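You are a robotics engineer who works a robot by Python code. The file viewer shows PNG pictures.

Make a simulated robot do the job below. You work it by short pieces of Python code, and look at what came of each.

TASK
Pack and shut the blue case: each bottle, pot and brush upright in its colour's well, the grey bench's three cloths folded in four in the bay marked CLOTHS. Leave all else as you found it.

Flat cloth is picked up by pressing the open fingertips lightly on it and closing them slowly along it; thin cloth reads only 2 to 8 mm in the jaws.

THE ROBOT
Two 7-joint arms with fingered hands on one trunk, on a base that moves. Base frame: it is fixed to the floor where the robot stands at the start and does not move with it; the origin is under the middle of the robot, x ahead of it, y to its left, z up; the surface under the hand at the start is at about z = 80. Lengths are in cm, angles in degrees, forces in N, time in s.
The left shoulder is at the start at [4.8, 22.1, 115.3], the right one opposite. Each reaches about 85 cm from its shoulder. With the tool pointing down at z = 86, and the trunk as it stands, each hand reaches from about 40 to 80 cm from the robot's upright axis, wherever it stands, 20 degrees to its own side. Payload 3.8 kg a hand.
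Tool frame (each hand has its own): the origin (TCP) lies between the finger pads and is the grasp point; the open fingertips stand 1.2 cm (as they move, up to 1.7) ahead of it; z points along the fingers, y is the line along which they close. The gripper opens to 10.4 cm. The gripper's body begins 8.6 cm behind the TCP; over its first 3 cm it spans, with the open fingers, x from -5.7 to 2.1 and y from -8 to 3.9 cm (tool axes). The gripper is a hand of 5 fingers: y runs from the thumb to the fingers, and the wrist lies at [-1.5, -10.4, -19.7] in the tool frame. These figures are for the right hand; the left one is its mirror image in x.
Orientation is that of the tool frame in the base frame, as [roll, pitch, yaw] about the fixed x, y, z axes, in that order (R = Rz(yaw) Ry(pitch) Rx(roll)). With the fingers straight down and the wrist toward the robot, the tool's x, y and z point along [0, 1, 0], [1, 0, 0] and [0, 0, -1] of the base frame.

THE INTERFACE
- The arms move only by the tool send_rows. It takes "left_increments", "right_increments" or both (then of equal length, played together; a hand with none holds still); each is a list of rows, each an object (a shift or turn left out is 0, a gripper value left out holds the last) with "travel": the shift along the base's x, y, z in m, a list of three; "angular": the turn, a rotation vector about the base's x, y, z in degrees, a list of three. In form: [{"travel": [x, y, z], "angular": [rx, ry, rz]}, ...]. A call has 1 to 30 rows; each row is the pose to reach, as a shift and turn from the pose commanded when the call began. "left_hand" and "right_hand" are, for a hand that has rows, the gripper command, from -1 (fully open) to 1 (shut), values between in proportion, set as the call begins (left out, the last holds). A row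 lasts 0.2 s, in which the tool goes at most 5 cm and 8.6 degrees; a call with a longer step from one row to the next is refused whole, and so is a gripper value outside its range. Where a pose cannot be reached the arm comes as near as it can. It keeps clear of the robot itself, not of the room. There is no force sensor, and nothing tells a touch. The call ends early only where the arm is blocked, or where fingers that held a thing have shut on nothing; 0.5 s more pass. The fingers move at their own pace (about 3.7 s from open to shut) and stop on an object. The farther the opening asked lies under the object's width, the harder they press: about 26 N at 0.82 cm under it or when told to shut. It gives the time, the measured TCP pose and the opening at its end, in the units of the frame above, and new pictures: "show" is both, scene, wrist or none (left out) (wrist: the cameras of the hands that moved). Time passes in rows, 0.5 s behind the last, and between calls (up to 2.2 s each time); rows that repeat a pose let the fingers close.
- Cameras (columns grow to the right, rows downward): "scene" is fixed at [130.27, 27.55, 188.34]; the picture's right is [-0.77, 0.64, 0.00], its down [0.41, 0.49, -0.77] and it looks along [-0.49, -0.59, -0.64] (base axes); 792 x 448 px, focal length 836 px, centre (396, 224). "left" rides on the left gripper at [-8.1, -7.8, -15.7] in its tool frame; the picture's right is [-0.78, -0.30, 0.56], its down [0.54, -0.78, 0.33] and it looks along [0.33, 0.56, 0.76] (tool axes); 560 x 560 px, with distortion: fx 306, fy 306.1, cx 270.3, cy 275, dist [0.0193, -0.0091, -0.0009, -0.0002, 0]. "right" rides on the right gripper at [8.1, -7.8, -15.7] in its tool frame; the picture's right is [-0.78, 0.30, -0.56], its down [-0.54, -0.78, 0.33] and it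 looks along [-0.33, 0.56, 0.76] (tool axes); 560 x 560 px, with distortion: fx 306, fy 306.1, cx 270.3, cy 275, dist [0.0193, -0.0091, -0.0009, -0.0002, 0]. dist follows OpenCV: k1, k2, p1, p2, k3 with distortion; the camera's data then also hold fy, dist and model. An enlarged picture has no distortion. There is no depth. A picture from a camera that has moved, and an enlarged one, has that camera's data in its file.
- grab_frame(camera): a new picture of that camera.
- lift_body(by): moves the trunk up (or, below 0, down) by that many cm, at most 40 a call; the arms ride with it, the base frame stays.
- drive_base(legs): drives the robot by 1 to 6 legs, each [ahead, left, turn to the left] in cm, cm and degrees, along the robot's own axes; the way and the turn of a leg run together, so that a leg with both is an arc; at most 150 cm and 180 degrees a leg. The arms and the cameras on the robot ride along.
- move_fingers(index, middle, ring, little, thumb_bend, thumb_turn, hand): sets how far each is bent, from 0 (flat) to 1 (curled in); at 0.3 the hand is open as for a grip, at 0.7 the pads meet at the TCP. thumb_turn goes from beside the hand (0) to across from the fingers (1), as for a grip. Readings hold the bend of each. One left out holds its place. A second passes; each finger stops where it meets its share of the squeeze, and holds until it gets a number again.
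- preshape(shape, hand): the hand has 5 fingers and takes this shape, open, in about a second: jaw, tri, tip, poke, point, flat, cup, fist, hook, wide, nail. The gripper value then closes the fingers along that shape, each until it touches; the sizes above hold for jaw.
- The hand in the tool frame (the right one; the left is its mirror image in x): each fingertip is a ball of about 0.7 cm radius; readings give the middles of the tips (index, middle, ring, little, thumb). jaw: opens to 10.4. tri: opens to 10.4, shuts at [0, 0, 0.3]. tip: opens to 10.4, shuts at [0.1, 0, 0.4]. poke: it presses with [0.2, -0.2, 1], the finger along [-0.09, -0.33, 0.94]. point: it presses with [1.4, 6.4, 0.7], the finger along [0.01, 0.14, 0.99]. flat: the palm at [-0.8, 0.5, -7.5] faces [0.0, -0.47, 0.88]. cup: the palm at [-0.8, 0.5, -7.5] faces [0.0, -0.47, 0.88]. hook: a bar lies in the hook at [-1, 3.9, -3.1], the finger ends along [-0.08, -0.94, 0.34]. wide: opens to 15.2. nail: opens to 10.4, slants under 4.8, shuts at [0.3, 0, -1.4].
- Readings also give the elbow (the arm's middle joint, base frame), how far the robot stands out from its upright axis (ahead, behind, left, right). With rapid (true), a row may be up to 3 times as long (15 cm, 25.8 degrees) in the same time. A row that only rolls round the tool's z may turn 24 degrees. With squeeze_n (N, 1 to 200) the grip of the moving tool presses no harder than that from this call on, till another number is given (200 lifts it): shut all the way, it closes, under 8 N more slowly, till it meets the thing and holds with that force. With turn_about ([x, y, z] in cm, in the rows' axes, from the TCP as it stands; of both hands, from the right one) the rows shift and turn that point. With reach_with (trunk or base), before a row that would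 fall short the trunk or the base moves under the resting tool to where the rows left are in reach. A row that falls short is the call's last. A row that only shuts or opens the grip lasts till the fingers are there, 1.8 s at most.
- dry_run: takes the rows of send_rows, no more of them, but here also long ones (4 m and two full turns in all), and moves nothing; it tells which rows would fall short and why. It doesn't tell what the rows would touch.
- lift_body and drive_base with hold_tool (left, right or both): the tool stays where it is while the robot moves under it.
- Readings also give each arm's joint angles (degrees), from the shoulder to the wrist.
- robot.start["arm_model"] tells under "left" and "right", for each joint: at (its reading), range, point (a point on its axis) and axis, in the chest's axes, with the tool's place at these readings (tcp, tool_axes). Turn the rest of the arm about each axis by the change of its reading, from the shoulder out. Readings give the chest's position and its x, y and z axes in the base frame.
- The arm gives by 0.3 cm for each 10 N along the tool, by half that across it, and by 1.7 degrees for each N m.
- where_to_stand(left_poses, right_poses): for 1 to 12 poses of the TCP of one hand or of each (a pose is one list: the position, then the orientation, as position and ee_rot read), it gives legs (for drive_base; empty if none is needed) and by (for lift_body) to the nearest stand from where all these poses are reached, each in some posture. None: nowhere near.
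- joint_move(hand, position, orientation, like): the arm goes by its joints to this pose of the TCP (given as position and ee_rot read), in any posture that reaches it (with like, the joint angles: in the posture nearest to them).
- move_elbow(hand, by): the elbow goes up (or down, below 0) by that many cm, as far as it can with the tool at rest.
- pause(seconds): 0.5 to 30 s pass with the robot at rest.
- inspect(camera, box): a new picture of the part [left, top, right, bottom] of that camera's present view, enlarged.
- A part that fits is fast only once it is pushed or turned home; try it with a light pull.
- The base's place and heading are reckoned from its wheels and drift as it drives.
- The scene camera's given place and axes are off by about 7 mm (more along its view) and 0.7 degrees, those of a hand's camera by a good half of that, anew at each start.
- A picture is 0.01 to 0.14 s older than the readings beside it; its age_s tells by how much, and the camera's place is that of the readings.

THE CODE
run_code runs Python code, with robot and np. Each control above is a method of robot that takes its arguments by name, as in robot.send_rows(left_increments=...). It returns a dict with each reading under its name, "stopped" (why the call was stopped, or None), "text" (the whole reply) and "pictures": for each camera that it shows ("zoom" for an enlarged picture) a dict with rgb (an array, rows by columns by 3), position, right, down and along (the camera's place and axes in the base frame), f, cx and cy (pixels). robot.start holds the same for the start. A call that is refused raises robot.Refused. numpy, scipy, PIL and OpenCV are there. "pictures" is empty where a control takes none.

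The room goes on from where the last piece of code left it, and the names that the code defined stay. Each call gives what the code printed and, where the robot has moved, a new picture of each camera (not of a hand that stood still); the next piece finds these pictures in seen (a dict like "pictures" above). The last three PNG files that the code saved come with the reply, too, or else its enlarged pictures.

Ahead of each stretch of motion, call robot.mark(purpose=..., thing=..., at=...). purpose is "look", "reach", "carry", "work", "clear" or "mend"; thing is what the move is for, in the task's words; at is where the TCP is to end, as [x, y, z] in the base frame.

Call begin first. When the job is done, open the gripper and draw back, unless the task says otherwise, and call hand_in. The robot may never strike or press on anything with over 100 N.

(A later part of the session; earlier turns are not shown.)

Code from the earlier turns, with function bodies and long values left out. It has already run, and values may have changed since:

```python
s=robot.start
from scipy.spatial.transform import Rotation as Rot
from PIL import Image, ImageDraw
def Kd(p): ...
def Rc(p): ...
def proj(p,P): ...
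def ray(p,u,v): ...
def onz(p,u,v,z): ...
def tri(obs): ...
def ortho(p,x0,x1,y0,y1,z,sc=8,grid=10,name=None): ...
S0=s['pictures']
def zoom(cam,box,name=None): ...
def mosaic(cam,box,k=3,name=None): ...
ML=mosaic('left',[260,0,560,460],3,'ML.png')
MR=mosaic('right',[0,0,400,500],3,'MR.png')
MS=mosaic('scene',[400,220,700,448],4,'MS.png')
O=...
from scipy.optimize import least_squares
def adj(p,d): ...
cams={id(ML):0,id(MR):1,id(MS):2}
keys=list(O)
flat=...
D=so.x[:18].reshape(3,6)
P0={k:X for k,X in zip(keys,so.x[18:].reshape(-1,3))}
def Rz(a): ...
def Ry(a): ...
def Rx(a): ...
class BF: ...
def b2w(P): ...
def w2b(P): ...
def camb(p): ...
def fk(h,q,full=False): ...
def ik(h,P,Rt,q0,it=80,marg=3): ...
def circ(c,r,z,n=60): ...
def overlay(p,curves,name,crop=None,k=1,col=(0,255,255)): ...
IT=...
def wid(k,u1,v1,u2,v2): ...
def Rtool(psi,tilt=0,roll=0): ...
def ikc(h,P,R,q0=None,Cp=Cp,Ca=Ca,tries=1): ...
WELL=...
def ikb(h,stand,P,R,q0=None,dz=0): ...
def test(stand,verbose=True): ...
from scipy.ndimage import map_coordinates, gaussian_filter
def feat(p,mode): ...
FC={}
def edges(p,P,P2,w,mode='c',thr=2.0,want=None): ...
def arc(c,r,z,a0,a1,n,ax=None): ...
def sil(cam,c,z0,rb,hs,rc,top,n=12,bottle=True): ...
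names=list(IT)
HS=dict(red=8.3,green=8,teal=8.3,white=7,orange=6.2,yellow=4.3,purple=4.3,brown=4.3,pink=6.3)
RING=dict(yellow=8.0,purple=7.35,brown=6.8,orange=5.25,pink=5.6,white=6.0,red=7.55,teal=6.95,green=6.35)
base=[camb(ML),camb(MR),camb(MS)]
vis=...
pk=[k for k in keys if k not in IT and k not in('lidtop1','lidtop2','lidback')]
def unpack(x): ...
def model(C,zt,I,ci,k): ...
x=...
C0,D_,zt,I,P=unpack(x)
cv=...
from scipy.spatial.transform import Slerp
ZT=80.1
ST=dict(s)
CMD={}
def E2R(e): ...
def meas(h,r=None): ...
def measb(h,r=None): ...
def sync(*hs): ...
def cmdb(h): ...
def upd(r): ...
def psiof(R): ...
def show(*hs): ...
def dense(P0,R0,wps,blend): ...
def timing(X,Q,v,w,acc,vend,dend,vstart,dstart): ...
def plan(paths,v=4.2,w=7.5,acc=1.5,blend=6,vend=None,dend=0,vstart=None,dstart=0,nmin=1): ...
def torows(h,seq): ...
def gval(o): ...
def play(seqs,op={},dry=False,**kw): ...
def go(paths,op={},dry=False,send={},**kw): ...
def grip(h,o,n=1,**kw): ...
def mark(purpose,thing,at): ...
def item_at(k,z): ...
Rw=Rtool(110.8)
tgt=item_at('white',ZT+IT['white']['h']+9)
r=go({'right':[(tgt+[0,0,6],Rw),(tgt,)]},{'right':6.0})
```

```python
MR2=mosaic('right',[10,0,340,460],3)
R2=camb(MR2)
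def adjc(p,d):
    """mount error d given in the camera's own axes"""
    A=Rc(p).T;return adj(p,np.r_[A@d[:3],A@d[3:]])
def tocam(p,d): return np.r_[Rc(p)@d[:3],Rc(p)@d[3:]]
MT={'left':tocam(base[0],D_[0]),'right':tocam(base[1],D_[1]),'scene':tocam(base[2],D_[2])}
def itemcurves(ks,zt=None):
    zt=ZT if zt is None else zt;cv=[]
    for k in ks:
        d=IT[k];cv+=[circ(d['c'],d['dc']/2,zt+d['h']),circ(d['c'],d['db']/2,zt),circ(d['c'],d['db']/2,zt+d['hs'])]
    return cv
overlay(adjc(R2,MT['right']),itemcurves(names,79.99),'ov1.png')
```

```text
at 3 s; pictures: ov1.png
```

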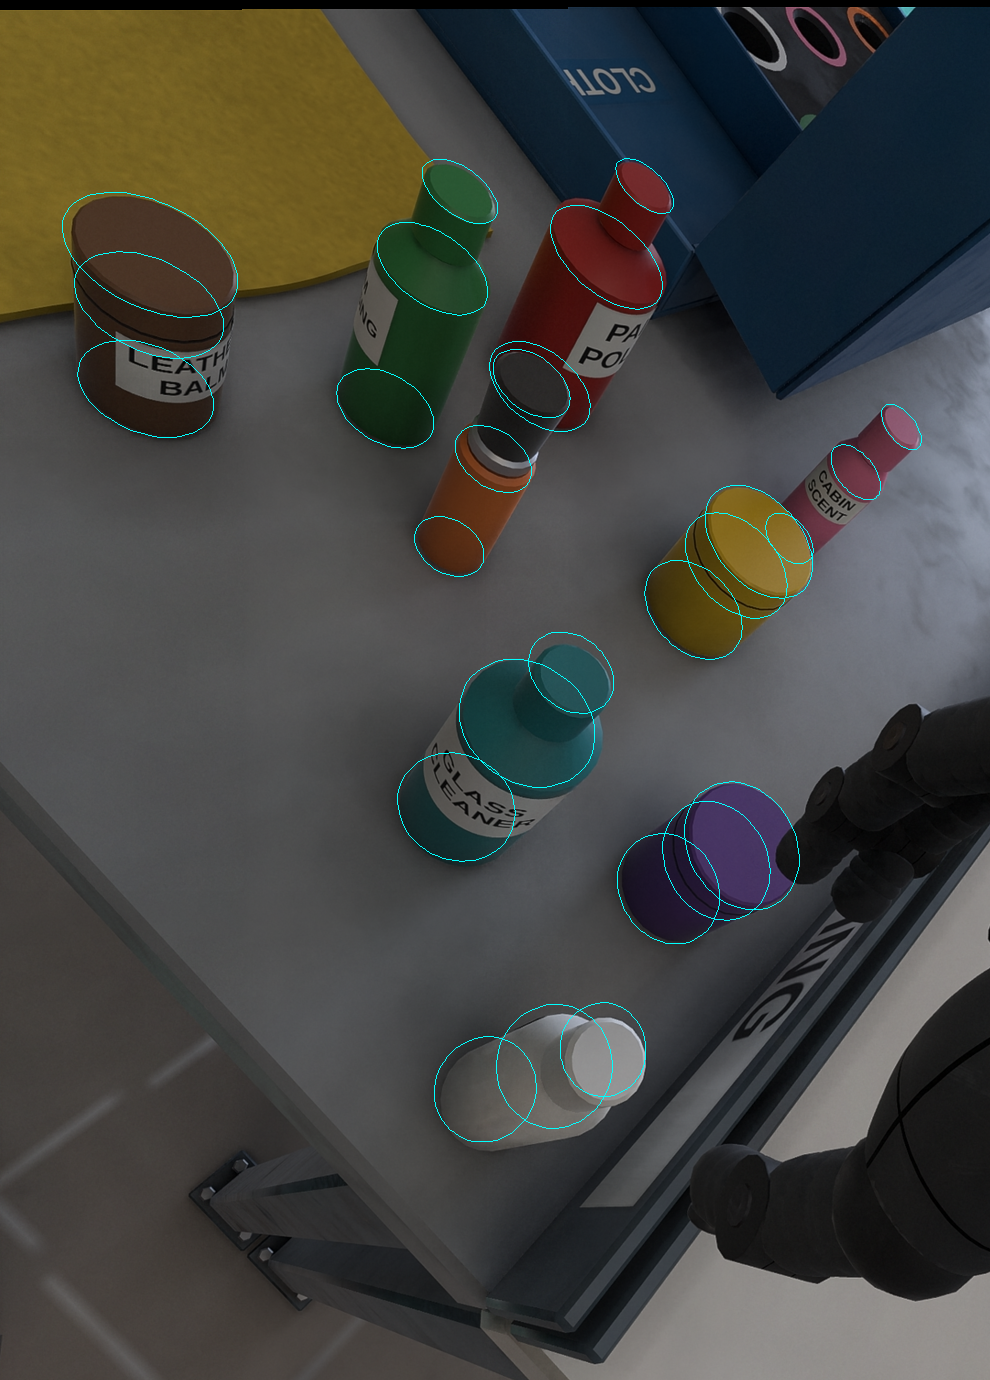

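```python
for k,uv in dict(brown=(152,256),green=(460,190),red=(643,186),orange=(531,382),yellow=(760,541),teal=(576,679),purple=(742,846),white=(608,1059),ct2=(693,248),w_pink=(817,36)).items(): O[k].append((MR2,*uv))
O['pink']=[(MR,618,665),(MR2,901,426)]
O['ct2']=[o for o in O['ct2'] if o[0] is not MS]
cams[id(MR2)]=3
base=[camb(ML),camb(MR),camb(MS),R2];cid=[0,1,2,1]
vis[3]=['red','green','orange','yellow','teal','purple','brown','pink','white'];vis[1]=['red','green','orange','yellow','pink']
def unpack(x):
    M=x[:18].reshape(3,6);V=x[18:42].reshape(4,6);zt=x[42];I=x[43:88].reshape(9,5);P=x[88:].reshape(-1,3)
    return [adj(adjc(p,M[c]),v) for p,c,v in zip(base,cid,V)],M,V,zt,I,P
x=np.r_[MT['left'],MT['right'],MT['scene'],np.zeros(24),80.1,I.ravel(),P.ravel()]
def rob(r): return np.sign(r)*np.sqrt(np.log1p(r*r))
for w in(0,8,5,3,3):
    C,M,V,zt,I,P=unpack(x);E={}
    if w:
      for ci in vis:
        for k in vis[ci]: E[ci,k]=edges(C[ci],*model(C,zt,I,ci,k),w,'i' if k=='white' else 'c')
    def res(x):
        C,M,V,zt,I,P=unpack(x);r=[]
        for (ci,k),(e,n,ok) in E.items(): r.append(.7*rob((((proj(C[ci],model(C,zt,I,ci,k)[0])-e)*n).sum(1))[ok]/1.0))
        for k,X in zip(pk,P):
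            for p,u,v in O[k]: r.append((proj(C[cams[id(p)]],X)[0]-[u,v])/1.2)
        for k in IT:
            v=I[names.index(k)]
            for p,u,vv in O[k]: r.append((proj(C[cams[id(p)]],[v[0],v[1],zt+v[4]])[0]-[u,vv])/1.2)
            r.append([(v[3]-IT[k]['dc']/2)/.1,(v[2]-IT[k]['db']/2)/.2])
        for g in flat:
            zz=np.array([P[pk.index(k)][2] for k in g]); r.append((zz-zz.mean())/(0.04 if 'ycorner' not in g else .1))
        r.append([(P[pk.index('cb1')][2]-zt)/.05,(P[pk.index('ycorner')][2]-zt-.2)/.1])
        for i,(sp,sr) in enumerate([(.25,.3),(.25,.3),(.5,.5)]): r+=[M[i,:3]/sp,M[i,3:]/sr]
        r+=[V[:,:3].ravel()/.2,V[:,3:].ravel()/.25,(V[1,:3]-V[3,:3])/.15,V[2]*100]
        return np.concatenate(r)
    so=least_squares(res,x,max_nfev=15);x=so.x;print(w,so.cost,np.median(abs(so.fun)))
C0,M,V,zt,I,P=unpack(x);print(M,V,zt,sep='\n')
for k,v in zip(names,I):print(k,v,[np.round(proj(C0[cams[id(p)]],[v[0],v[1],zt+v[4]])[0]-[u,vv],1).tolist() for p,u,vv in O[k]])
for k,v in zip(pk,P):print(k,v)
for k,v in zip(names,I): IT[k].update(c=v[:2].copy(),h=v[4],db=2*v[2],dc=2*v[3])
ZT=zt;MT=dict(left=M[0],right=M[1],scene=M[2])
overlay(C0[3],itemcurves(names)+[[measb('right')[0]+measb('right')[1]@np.array(t)] for t in ST['right_fingertips']],'ov1.png',crop=(300,350,990,1300))
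```

```text
0 33.027782256938536 0.2561054882604926
8 274.4221378504382 0.3400368546140943
5 237.87072314111893 0.3189342451548503
3 206.5419211886803 0.3027343345070305
3 206.39024790308326 0.3008122283900878
[[-0.02 -0.18 -0.14  0.22  0.01 -0.27]
 [-0.26  0.06 -0.05 -0.1  -0.02 -0.15]
 [-0.37  0.2   0.1   0.81 -0.29 -0.65]]
[[ 0.06  0.07  0.12  0.22 -0.09  0.06]
 [-0.01 -0.06 -0.04 -0.05 -0.03  0.07]
 [ 0.    0.   -0.   -0.   -0.    0.  ]
 [-0.07 -0.07 -0.04 -0.01 -0.07 -0.03]]
80.03710218732876
red [36.65 29.71  2.65  1.33 11.94] [[-2.5, 0.1], [0.2, -1.0], [0.1, -0.3], [2.3, -0.1]]
green [35.44 21.11  2.06  1.33 11.43] [[-1.0, 1.1], [0.2, 0.1], [0.7, -0.2], [1.1, 1.6]]
brown [32.05 12.69  2.21  2.4   6.47] [[-3.7, 0.6], [1.5, 0.5], [3.1, -0.2]]
orange [42.19 19.09  1.49  1.46 10.42] [[8.1, -0.7], [0.9, 0.6], [-0.5, 0.9], [2.2, 1.0]]
yellow [50.27 28.57  2.87  3.01  6.35] [[1.2, -1.0], [-0.3, -0.1], [0.9, -0.8]]
teal [52.07 11.2   2.37  1.3  11.9 ] [[0.4, 2.2], [0.4, -1.6], [-2.2, 0.3]]
purple [60.15 16.65  2.55  2.73  6.25] [[0.2, -0.5], [0.2, 1.1], [2.2, -1.9]]
white [61.33  4.77  1.89  1.31 10.47] [[-0.5, -1.1], [-0.0, -0.7], [-1.3, 1.2]]
pink [49.71 38.2   1.67  1.32  9.97] [[0.1, -1.4], [-0.1, 0.1]]
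ycorner [28.29 33.52 80.33]
ycorner2 [28.5  7.4 80.5]
cb1 [ 5.05 40.07 80.05]
cb2 [34.89 40.14 80.08]
ct1 [ 5.26 40.01 85.05]
ct2 [34.91 40.3  85.07]
ct3 [ 5.13 84.73 85.04]
div [ 5.68 58.33 85.05]
w_brown [10.28 62.92 83.88]
w_purple [10.3  71.57 83.87]
w_yellow [10.25 80.14 83.88]
w_white [19.98 62.91 83.88]
w_pink [19.97 71.57 83.87]
rail [66.27  0.21 87.19]
at 3 s; pictures: ov1.png
```

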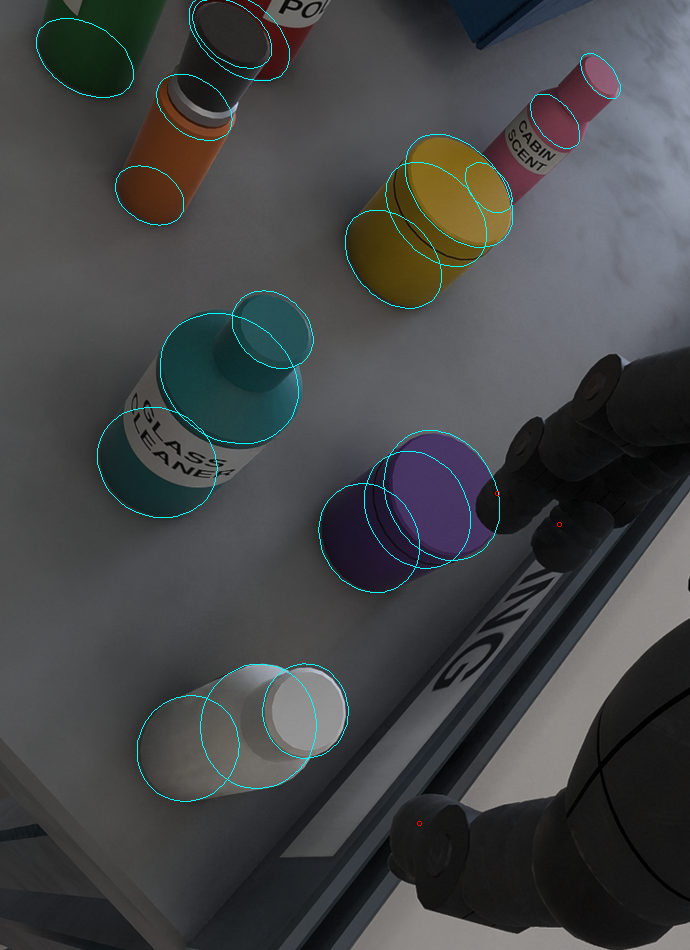

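```python
def gpos(h,k,R,dz=-0.75):
    off=np.array([-0.1 if h=='right' else 0.1,0.1,0])
    return item_at(k,ZT+IT[k]['h']+dz)-R@off
G=gpos('right','white',Rw)
mark('reach','white bottle',G)
go({'right':[(G+[0,0,4],Rw),(G,)]},{'right':5.0},v=3,vend=1.2,dend=2)
r=grip('right',0,2,squeeze_n=12);show('right');print(r['right_fingertips'],r['right_bend'])
```

```text
t=7.7 right b=[61.24  4.63 89.8 ] psi=110.8 z=[ 0.  0. -1.] err=[-0.    0.03  0.05] open=1.48 q=[89.8, 117.4, -96.5, 139.7, 62.8, -45.5, 32.3] elbow=[ 86.3  -29.78 116.5 ]
[[0.9, 1.37, 0.43], [-0.94, 1.16, 0.29], [-2.51, -0.71, -6.08], [-3.62, -0.78, -6.7], [-0.05, -1.84, 0.31]] [0.63, 0.66, 0.99, 1.0, 0.63, 1.0]
at 8 s; pictures: scene, right
```

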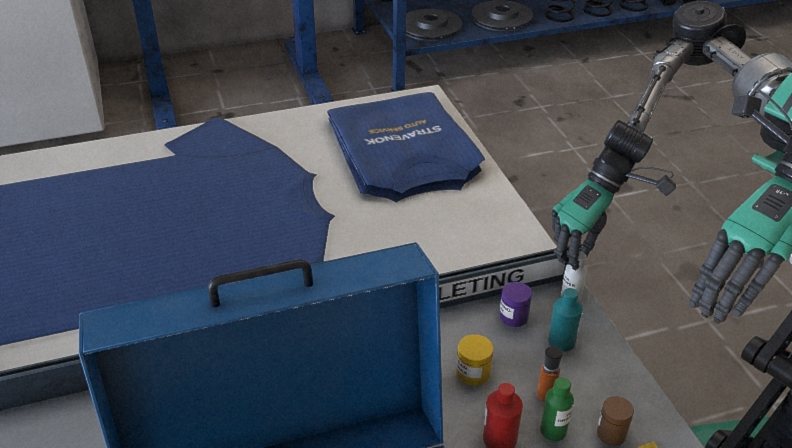

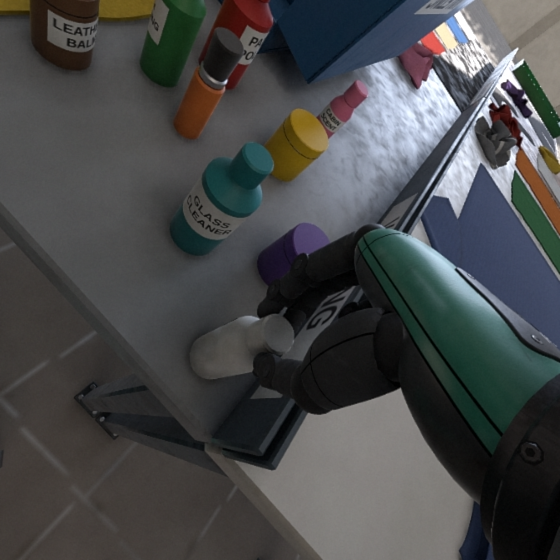

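```python
def cam(h,box,k=None):
    p=mosaic(h,box,k) if k else zoom(h,box)
    return adjc(camb(p),MT[h])
def tips(h): 
    P,R=measb(h);return P+np.array(ST[h+'_fingertips'])@R.T
def ball(p,c,r=.7):
    d=c-p['position'];d/=np.linalg.norm(d);a=np.cross(d,[0,0,1.]);a/=np.linalg.norm(a);b=np.cross(d,a);t=np.linspace(0,2*np.pi,30)[:,None]
    return c+r*(a*np.cos(t)+b*np.sin(t))
p=cam('right',[170,260,330,420]);p2=cam('scene',[510,200,640,320])
overlay(p,itemcurves(['white'])+[ball(p,t) for t in tips('right')[[0,1,4]]],'ov1.png',k=1.5)
overlay(p2,itemcurves(['white'])+[ball(p2,t) for t in tips('right')[[0,1,4]]],'ov2.png',k=1.3)
```

```text
at 8 s; pictures: ov1.png, ov2.png
```

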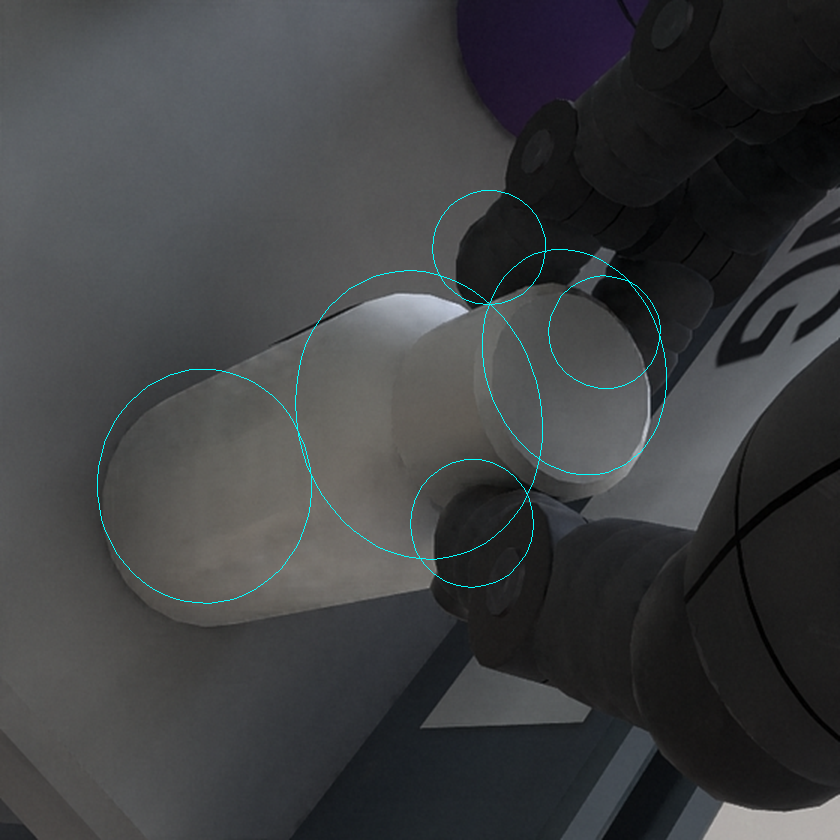

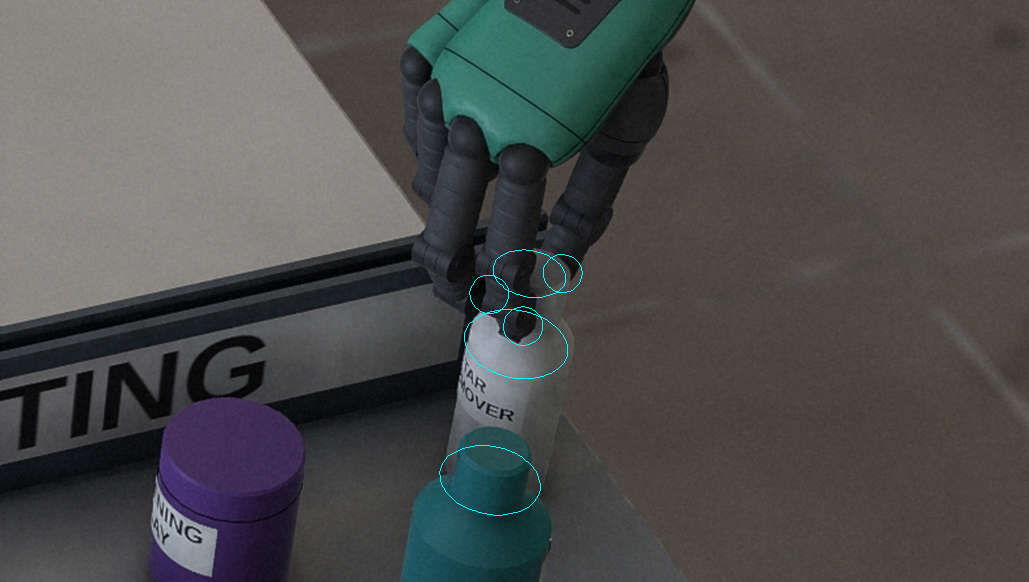

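```python
def stand():
    x,y,a=ST['robot x, y, heading'];return np.r_[w2b([x,y,0])[:2],a-BF.a]
def r2b(P): st=stand();return Rz(st[2])@np.array(P,float)+[st[0],st[1],0]
def drive(legs,**kw):
    r=upd(robot.drive_base(legs=legs,**kw));sync();print('stand',stand(),ST['robot x, y, heading'],ST['stands out']);return r
P,R=cmdb('right');car=r2b([43,-38,107])
mark('carry','white bottle',car)
go({'right':[(P+[0,0,10],),(car,)]},vstart=1.5,dstart=1.5);show('right')
Rp=Rtool(80);G=gpos('left','purple',Rp,-0.45)
mark('reach','purple pot',G)
drive([[0,0,-35]])
upd(robot.preshape(shape='tri',hand='left'))
r=go({'left':[(G+[0,0,17],Rp),(G+[0,0,11],),(G,)]},dry=True)
```

```text
t=10.6 right b=[ 58.34  12.02 107.03] psi=110.7 z=[ 0.  0. -1.] err=[-0.07 -0.    0.03] open=1.41 q=[99.7, 97.5, -71.2, 123.4, 84.6, -74.5, 27.5] elbow=[ 84.73 -20.02 116.41]
stand [ 37.93 -41.89  75.9 ] [-0.03, 0.12, -34.9] [61.0, 38.0, 35.0, 58.0]
dry: every row is in reach
left fingertips at the last pose, as now bent (base frame): [[51.1, -45.2, 85.6], [52.1, -43.7, 85.5], [47.3, -39.0, 90.9], [47.7, -37.8, 91.4], [41.5, -38.4, 85.7]]
at 14 s; pictures: scene, right, left
```

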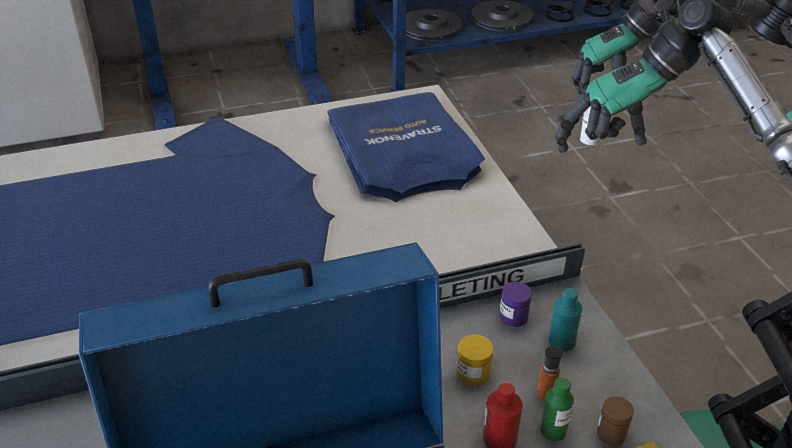

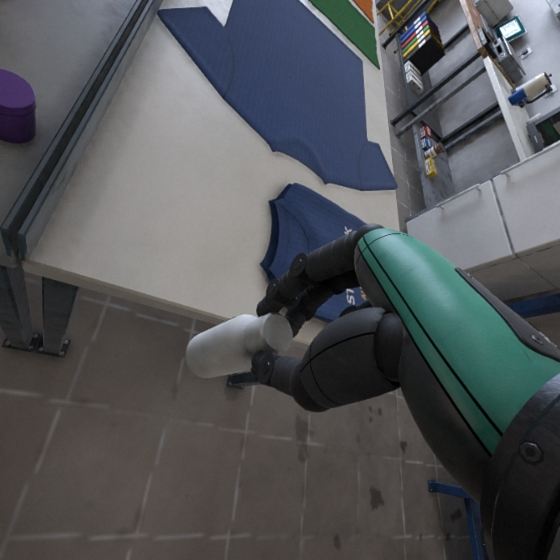

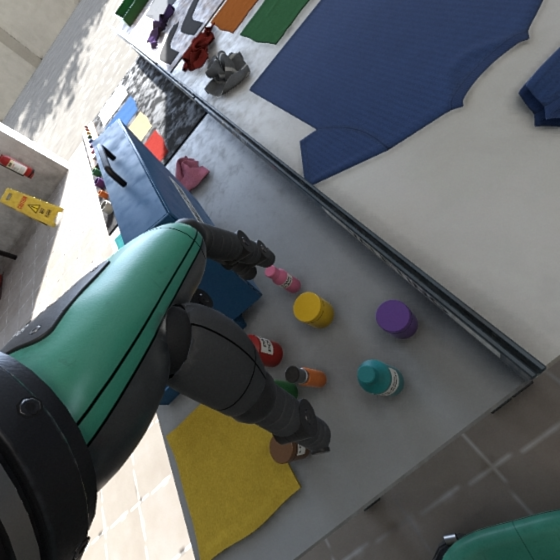

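```python
def sil_item(p,k,c=None):
    d=IT[k];return sil(p['position'],d['c'] if c is None else c,ZT,d['db']/2,d['hs'],d['dc']/2,d['h'])
def pnp(p,models,ws=(25,14,8,5,3),prior=(1.5,1.5,.4,.35,.35,1.5),d0=None,verbose=True):
    """models: list of (fn(cam)->(P,P2), mode). returns corrected cam and the correction"""
    d=np.zeros(6) if d0 is None else np.array(d0,float)
    for w in ws:
        c=adj(p,d);Ms=[f(c) for f,m in models];E=[edges(c,*M_,w,m) for M_,(f,m) in zip(Ms,models)]
        P=np.vstack([M_[0][e[2]] for M_,e in zip(Ms,E)]);e=np.vstack([e[0][e[2]] for e in E]);n=np.vstack([e[1][e[2]] for e in E])
        sc=max(1,w/4)
        f=lambda d:np.r_[.7*rob(np.nan_to_num(((proj(adj(p,d),P)-e)*n).sum(1))/sc),d/np.array(prior)]
        d=least_squares(f,d,max_nfev=20).x
    rr=abs(((proj(adj(p,d),P)-e)*n).sum(1))
    if verbose: print('pnp',d,'n',len(P),'med px',round(np.median(rr),2),'inl',round((rr<1.5).mean(),2))
    return adj(p,d),d
def imods(ks): return [((lambda c,k=k:sil_item(c,k)),'i' if k=='white' else 'c') for k in ks]
def reframe(p,c,anchor):
    """shift the bench frame so that the told camera p sees the anchor as the fitted camera c does"""
    Rr=Rc(p).T@Rc(c);A=p['position']+Rr@(np.array(anchor,float)-c['position']);a=np.degrees(np.arctan2(Rr[1,0]-Rr[0,1],Rr[0,0]+Rr[1,1]))
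    Aw=b2w(A);BF.a+=a;o=Aw-Rz(BF.a)@np.array(anchor,float);BF.o=np.r_[o[:2],0]
    print('reframe: anchor off by',A-anchor,'turn',round(a,2));return A[2]-anchor[2]
RAW=[]
pl=cam('left',[240,230,460,480],3)
c,d=pnp(pl,imods(['purple','teal','yellow','orange','pink']));overlay(c,itemcurves(['purple','teal','yellow','orange','pink']),'ov1.png')
reframe(pl,c,item_at('purple',85))
G=gpos('left','purple',Rp,-0.45)
go({'left':[(G+[0,0,19],Rp),(G+[0,0,9],)]},{'left':8.2});show('left')
pl=cam('left',[230,150,560,500],3)
c,d=pnp(pl,imods(['purple']),ws=(14,8,5,3),prior=(1,1,.1,.05,.05,.05));overlay(c,itemcurves(['purple','teal','yellow','pink'])+[ball(pl,t) +d[:3] for t in tips('left')[[0,1,4]]],'ov2.png')
```

```text
pnp [ 0.07  0.51  0.06 -0.08 -0.03 -0.15] n 233 med px 0.5 inl 0.89
reframe: anchor off by [-0.14 -0.44 -0.03] turn 0.15
t=15.9 left b=[60.26 16.5  94.85] psi=79.8 z=[-0.    0.01 -1.  ] err=[-0.04 -0.02  0.01] open=8.09 q=[98.2, 5.1, -92.3, 69.8, -124.4, 75.8, -106.1] elbow=[ 25.34  -2.81 115.6 ]
pnp [-0.21 -0.1   0.    0.01  0.    0.  ] n 46 med px 0.79 inl 0.76
at 16 s; pictures: scene, left, ov1.png, ov2.png
```

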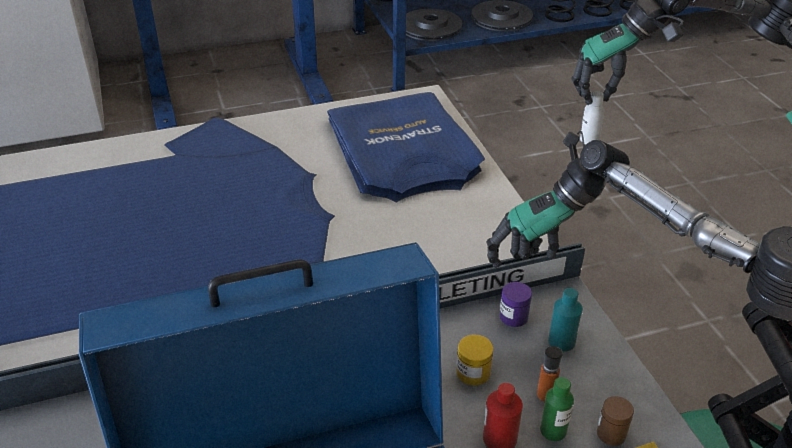

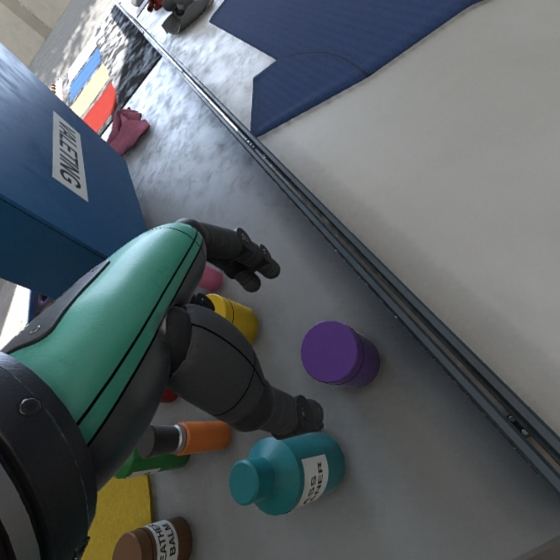

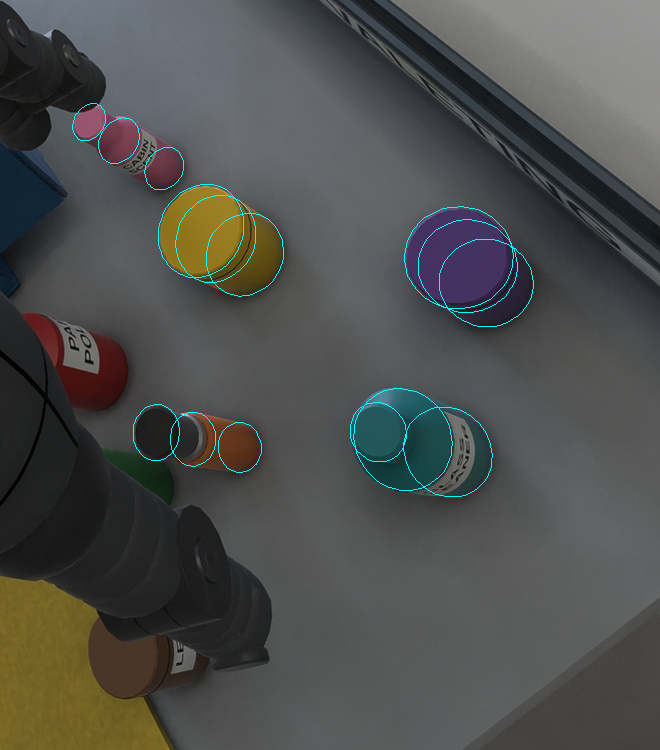

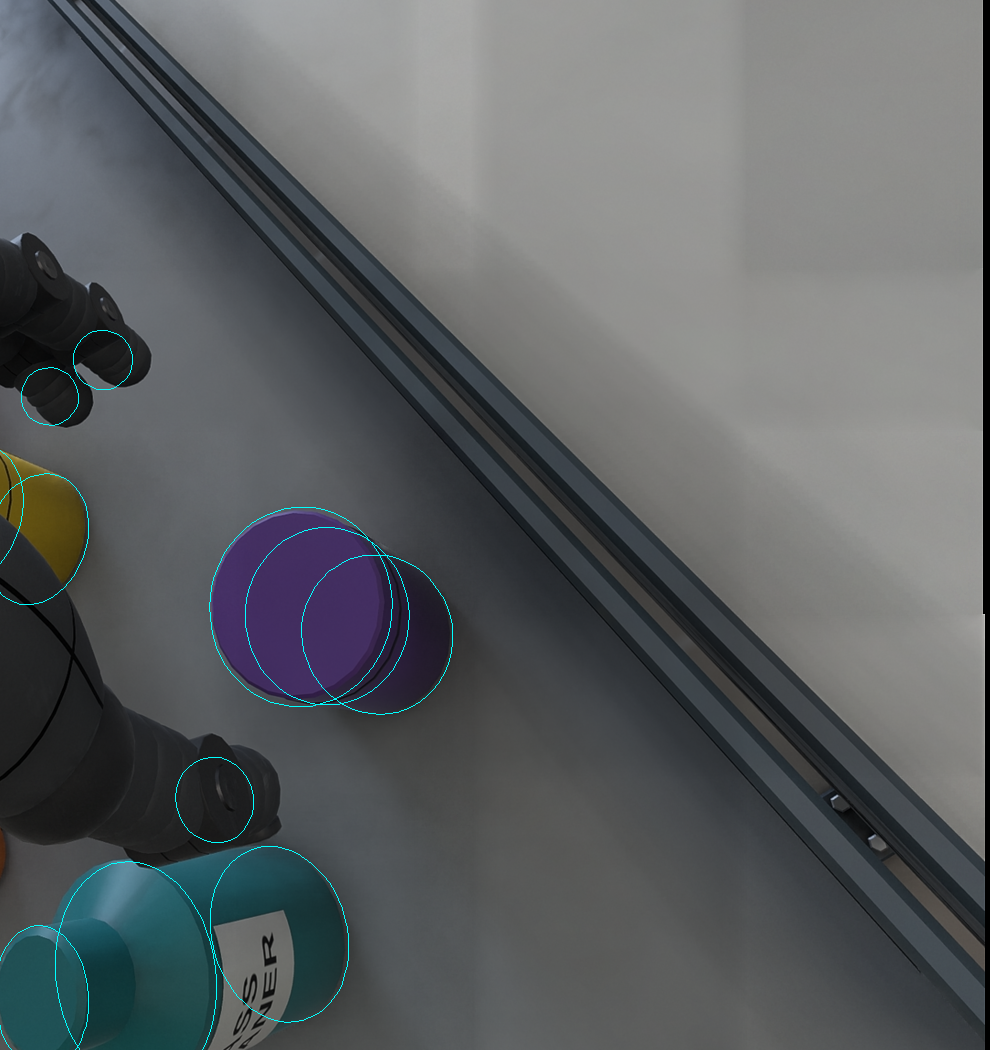

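```python
def sheet(files,name,cols=None):
    ims=[Image.open(f) if isinstance(f,str) else f for f in files];cols=cols or len(ims);w=max(i.width for i in ims);h=max(i.height for i in ims)
    S=Image.new('RGB',(w*cols,h*int(np.ceil(len(ims)/cols))))
    for i,m in enumerate(ims): S.paste(m,((i%cols)*w,(i//cols)*h))
    S.save(name)
def ovim(p,curves,k=1,gam=1,crop=None,col=(0,255,255)):
    I=Image.fromarray((255*(p['rgb']/255.)**gam).astype('u1'))
    if crop: I=I.crop(crop)
    I=I.resize((int(I.width*k),int(I.height*k)),Image.LANCZOS);D=ImageDraw.Draw(I)
    for c in curves:
        uv=proj(p,c)
        if crop: uv=uv-np.array(crop[:2])
        uv=(uv+.5)*k-.5; uv=uv[~np.isnan(uv[:,0])]
        if len(uv)==1: D.ellipse([uv[0,0]-2,uv[0,1]-2,uv[0,0]+2,uv[0,1]+2],outline=(255,0,0))
        elif len(uv): D.line([tuple(x) for x in uv],fill=col)
    return I
a=cam('left',[215,220,305,310]);b=cam('left',[255,370,345,460]);c_=cam('right',[230,265,320,355]);d_=cam('right',[225,320,315,410])
TIPV=[(a,'left'),(b,'left'),(c_,'right'),(d_,'right')]
sheet([ovim(p,[ball(p,t) for t in tips(h)[[0,1,4]]],gam=.5) for p,h in TIPV],'ov1.png',2)
for p,h in TIPV: print(proj(p,tips(h)[[0,1,4]]).round(0).tolist(),p['f'],((tips(h)[[0,1,4]]-p['position'])@p['along']))
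print(ST['left_fingertips'],ST['right_fingertips'])
```

```text
[[307.0, 311.0], [197.0, 387.0], [538.0, 1222.0]] 1905.0 [21.65 22.36 16.52]
[[58.0, -621.0], [-53.0, -545.0], [290.0, 292.0]] 1908.6 [21.65 22.36 16.52]
[[217.0, 252.0], [338.0, 370.0], [197.0, 578.0]] 1905.0 [19.95 20.28 18.36]
[[248.0, -89.0], [369.0, 28.0], [228.0, 236.0]] 1905.0 [19.95 20.28 18.36]
[[-0.84, 4.76, 0.32], [0.88, 4.86, 0.43], [2.49, -0.68, -5.53], [3.7, -0.86, -6.18], [0.07, -4.92, 0.29]] [[0.85, 1.52, 0.45], [-0.94, 1.09, 0.41], [-2.52, -0.44, -6.49], [-3.66, -0.59, -7.14], [-0.08, -1.73, 0.31]]
at 16 s; pictures: ov1.png
```

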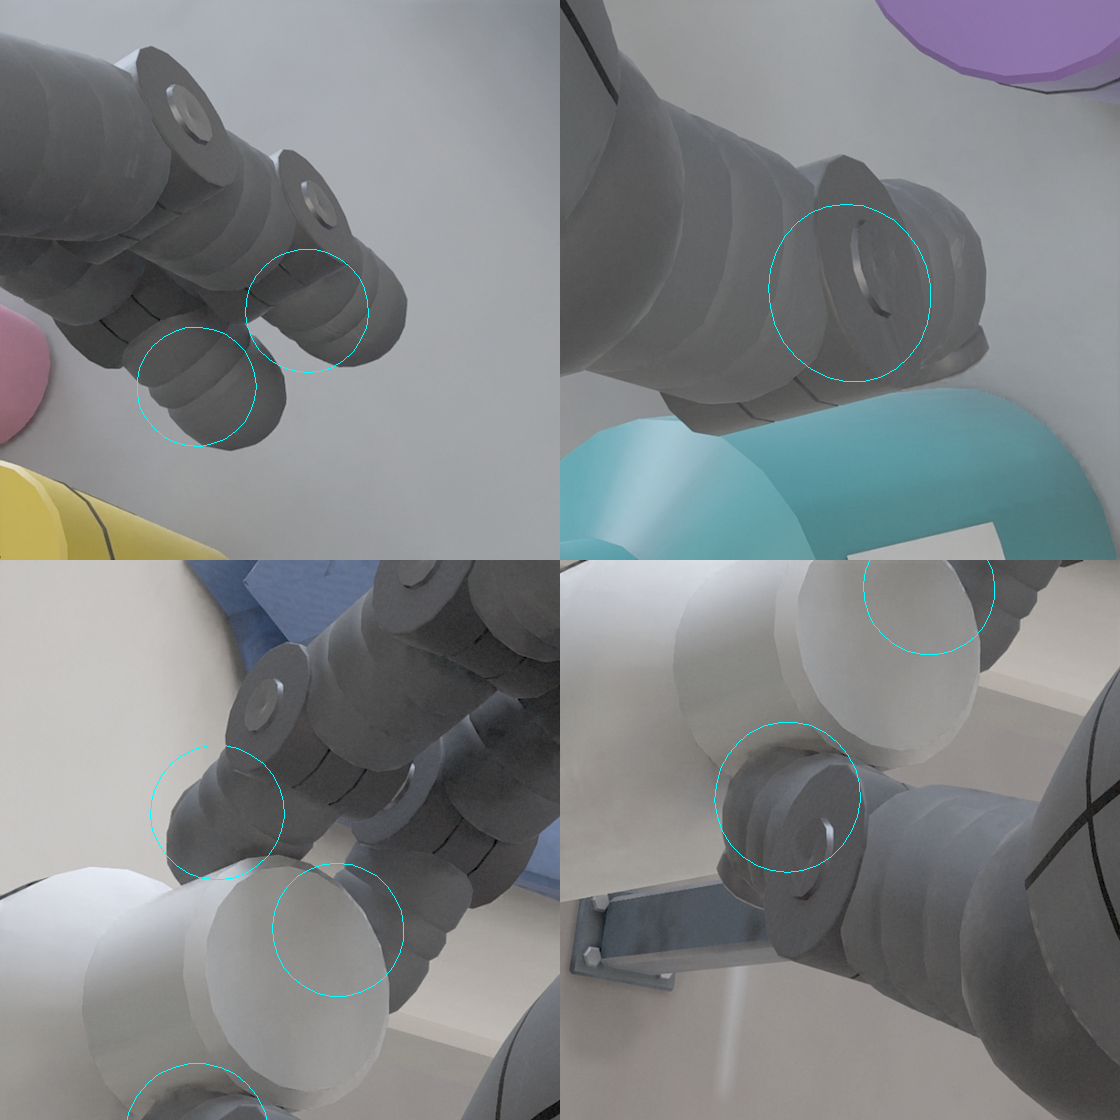

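```python
MT['left'][0]-=0.35; MT['right'][0]-=0.2; MT['right'][1]-=0.29
IT['purple']['dc']=5.3
pl=cam('left',[260,280,420,440],3)
c,d=pnp(pl,imods(['purple']),ws=(20,14,8,5,3),prior=(1,1,.1,.05,.05,.05))
G=gpos('left','purple',Rp,-0.7)-d[:3];print(G)
mark('reach','purple pot',G)
go({'left':[(G+[0,0,4],Rp),(G,)]},{'left':7.6},v=3,vend=1.2,dend=2)
r=grip('left',0,2,squeeze_n=14);show('left');print(r['left_fingertips'],r['left_bend'])
p=cam('left',[200,230,400,430]);p2=cam('scene',[450,230,580,350])
sheet([ovim(p,itemcurves(['purple'])+[ball(p,t) for t in tips('left')[[0,1,4]]],gam=.7),ovim(p2,itemcurves(['purple']),gam=.7)],'ov1.png')
```

```text
pnp [ 0.07 -0.28 -0.    0.    0.   -0.  ] n 39 med px 0.54 inl 0.72
[60.16 16.82 85.59]
t=20.8 left b=[60.15 16.73 85.66] psi=79.8 z=[-0.    0.01 -1.  ] err=[-0.07  0.04  0.07] open=4.33 q=[89.8, 3.7, -96.5, 66.1, -131.3, 68.8, -102.6] elbow=[ 25.95  -3.34 111.1 ]
[[-0.87, 2.68, 0.37], [0.82, 2.73, 0.36], [2.49, -0.48, -6.53], [3.75, -0.62, -6.95], [0.01, -3.22, 0.3]] [0.55, 0.55, 1.0, 1.0, 0.53, 1.0]
at 21 s; pictures: scene, left, ov1.png
```

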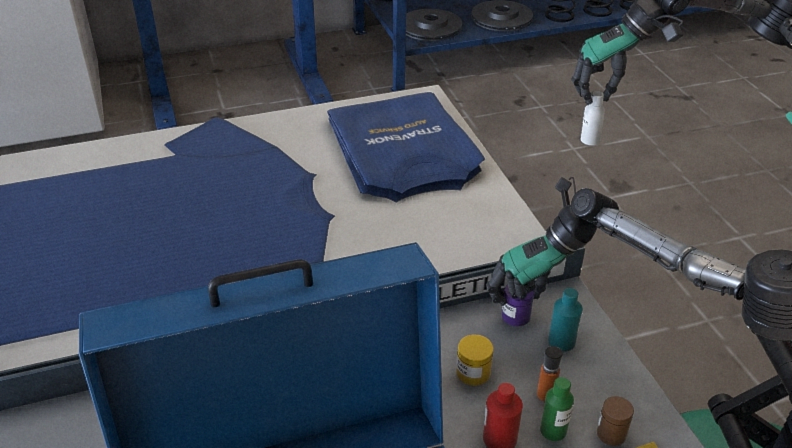

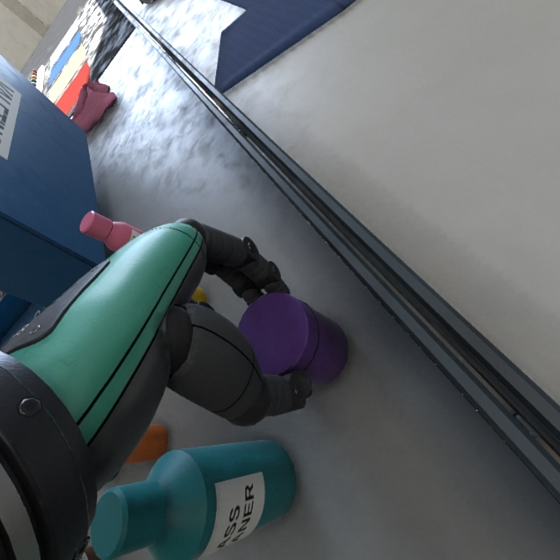

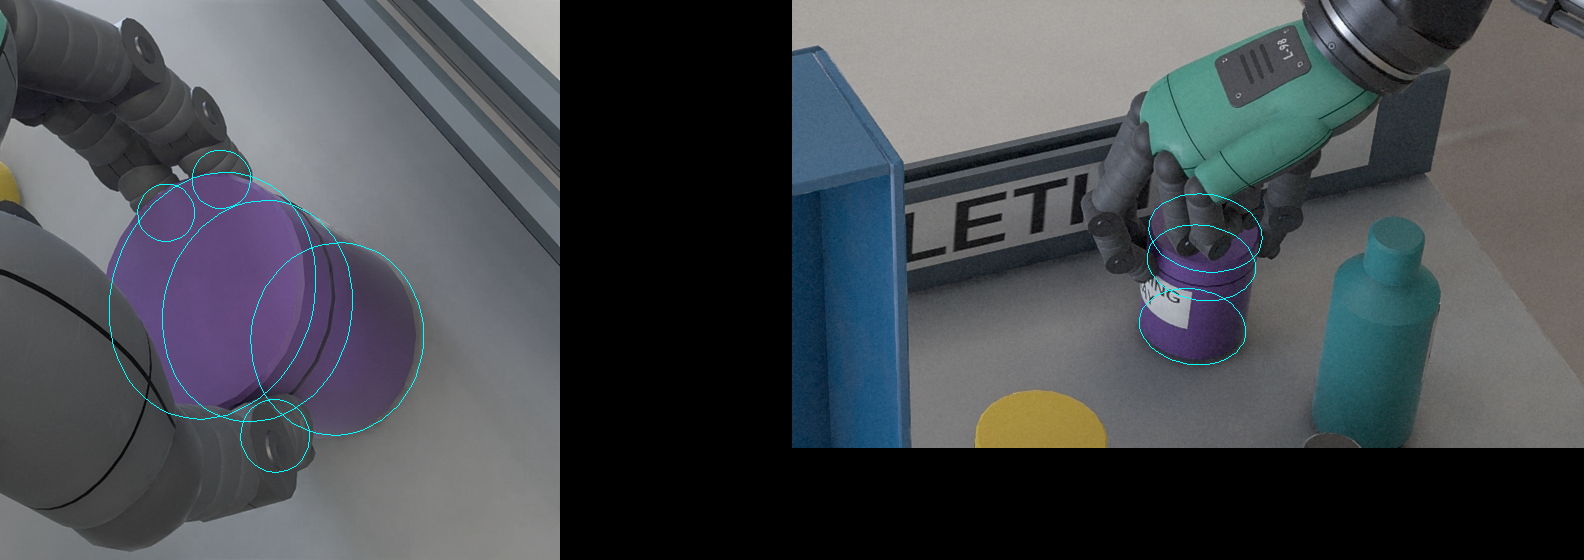

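```python
P,R=cmdb('left');car=r2b([50,14,107])
mark('carry','purple pot',car)
go({'left':[(P+[0,0,14],),(car,Rtool(stand()[2]-10))]},vstart=1.5,dstart=1.5);show()
class _:pass
_o,_a=BF.o.copy(),BF.a
f0=camb(S0['left']);f1=camb(robot.grab_frame(camera='left')['pictures']['left'])
sheet([Image.fromarray(ortho(f0,-160,80,-120,160,0,2.5,grid=20)),Image.fromarray(ortho(f1,-160,80,-120,160,0,2.5,grid=20))],'ov1.png')
```

```text
t=23.8 left b=[ 36.65  10.45 107.07] psi=65.7 z=[ 0. -0. -1.] err=[-0.07  0.03  0.07] open=4.33 q=[106.2, 56.0, -79.3, 117.9, -106.5, 80.7, -127.1] elbow=[  0.44  -7.71 118.71]
t=23.8 right b=[ 85.57  -8.78 106.97] psi=75.6 z=[ 0. -0. -1.] err=[-0.02 -0.03 -0.01] open=1.37 q=[99.7, 97.3, -71.1, 123.3, 84.6, -74.5, 27.5] elbow=[ 88.8  -50.18 116.32]
at 24 s; pictures: scene, left, ov1.png
```

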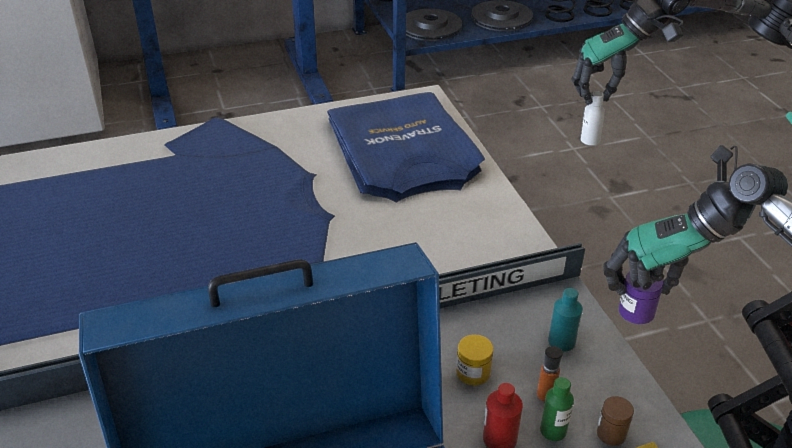

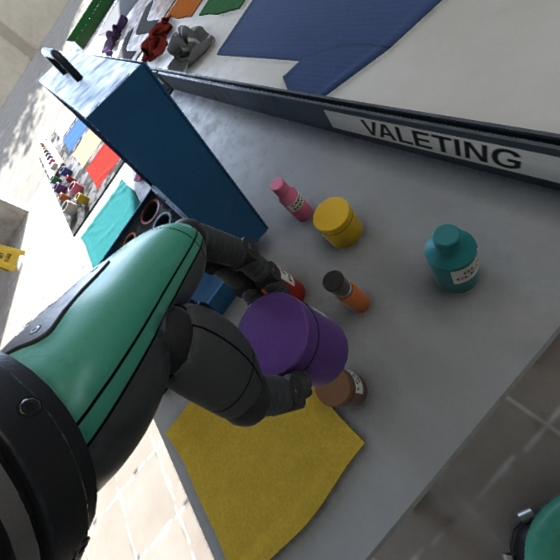

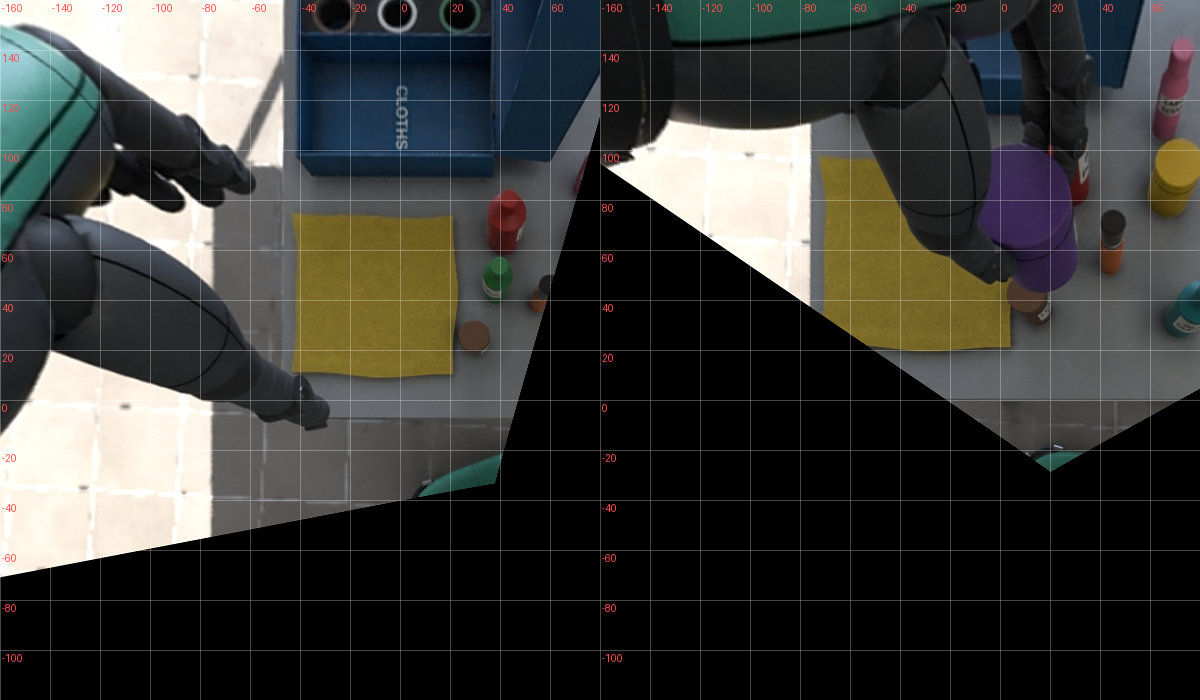

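```python
print(ST['stands out'])
def leg(frm,to):
    th=np.radians(to[2]-frm[2]);d=(Rz(frm[2]).T@np.r_[np.array(to[:2])-frm[:2],0])[:2]
    if abs(th)>1e-4: d=np.linalg.solve(np.array([[np.sin(th),-(1-np.cos(th))],[1-np.cos(th),np.sin(th)]])/th,d)
    return [round(float(d[0]),1),round(float(d[1]),1),round(float(np.degrees(th)),1)]
L1=leg(stand(),[-48,-23,45]);print(L1)
mark('carry','white bottle and purple pot',[27,43,107])
r=drive([L1]);print(r['text'][:200])
```

```text
[57.0, 38.0, 52.0, 58.0]
[-26.8, 84.8, -30.7]
stand [-47.64 -22.64  45.35] [47.68, 73.57, -65.3] [56.0, 35.0, 52.0, 58.0]
time_s: 29.9
left_position: [81.31, 34.6, 107.06]
left_ee_rot: [179.8, 0.1, 14.6]
left_opening: 4.18
left_shape: tri
left_bend: [0.55, 0.55, 1.0, 1.0, 0.53, 1.0]
left_fingertips: [[-0.87, 2.68, 0.37],
at 30 s; pictures: scene, right, left
```

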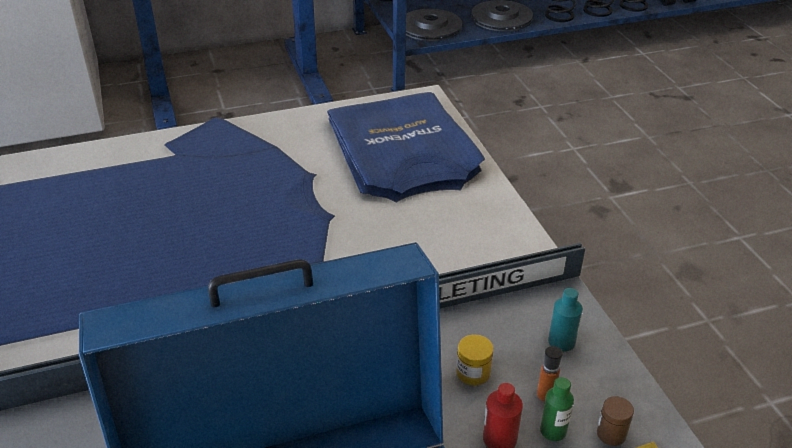

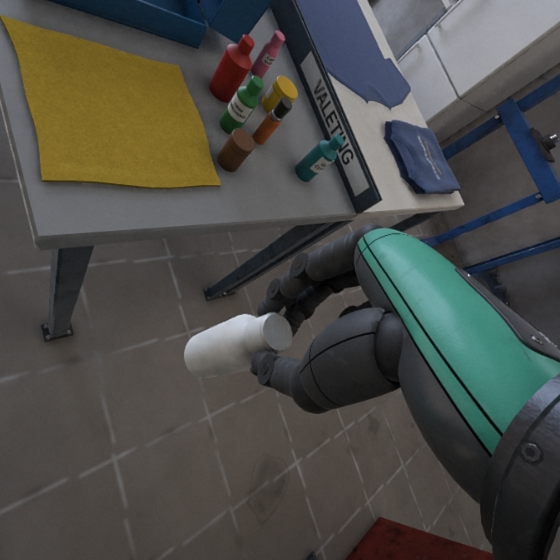

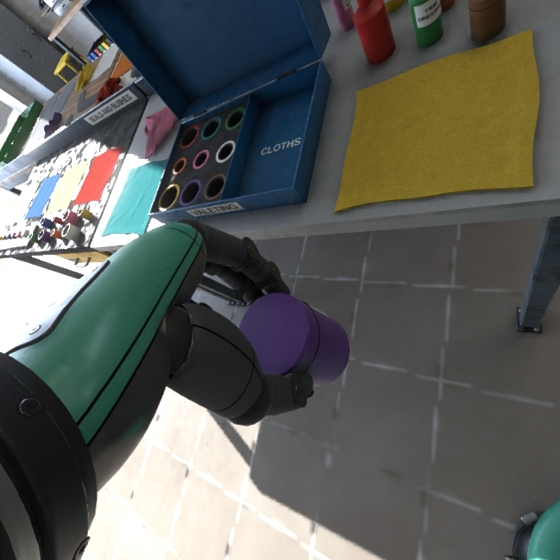

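```python
WELL={k:np.array([x_,y_]) for k,(x_,y_) in {'brown':(10.28,62.92),'purple':(10.28,71.55),'yellow':(10.28,80.17),'white':(19.98,62.92),'pink':(19.98,71.55),'orange':(19.98,80.17),'green':(29.68,62.92),'teal':(29.68,71.55),'red':(29.68,80.17)}.items()}
ZF=83.88;ZR=85.05
def line(a,b,n=14):
    P=np.linspace(np.array(a,float),np.array(b,float),n+2)[1:-1];d=np.array(b,float)-a;return P,P+.05*d/np.linalg.norm(d)
def wellcurves(ks=None): return [circ(WELL[k],RING[k]/2,ZF) for k in ks or WELL]
def casecurves():
    return [np.array([[5.15,40.1,z],[34.9,40.1,z],[34.9,84.75,z],[5.15,84.75,z],[5.15,40.1,z]]) for z in(ZR,ZT)]+[np.array([[0,0,ZT],[0,124.5,ZT]]),np.array([[0,0,ZT],[65,0,ZT]])]
def pts_pnp(p,obs,prior=(3,3,.4,.35,.35,3)):
    P=np.array([o[0] for o in obs],float);U=np.array([o[1] for o in obs],float)
    so=least_squares(lambda d:np.r_[((proj(adj(p,d),P)-U)/1.5*(918/p['f'])).ravel(),d/np.array(prior)],np.zeros(6));print('pts',so.x,np.round(proj(adj(p,so.x),P)-U,1).tolist());return adj(p,so.x),so.x
pl=cam('left',[90,0,560,260],3)
overlay(pl,wellcurves()+casecurves()+itemcurves(['red','green','brown']),'ov1.png')
```

```text
at 30 s; pictures: ov1.png
```

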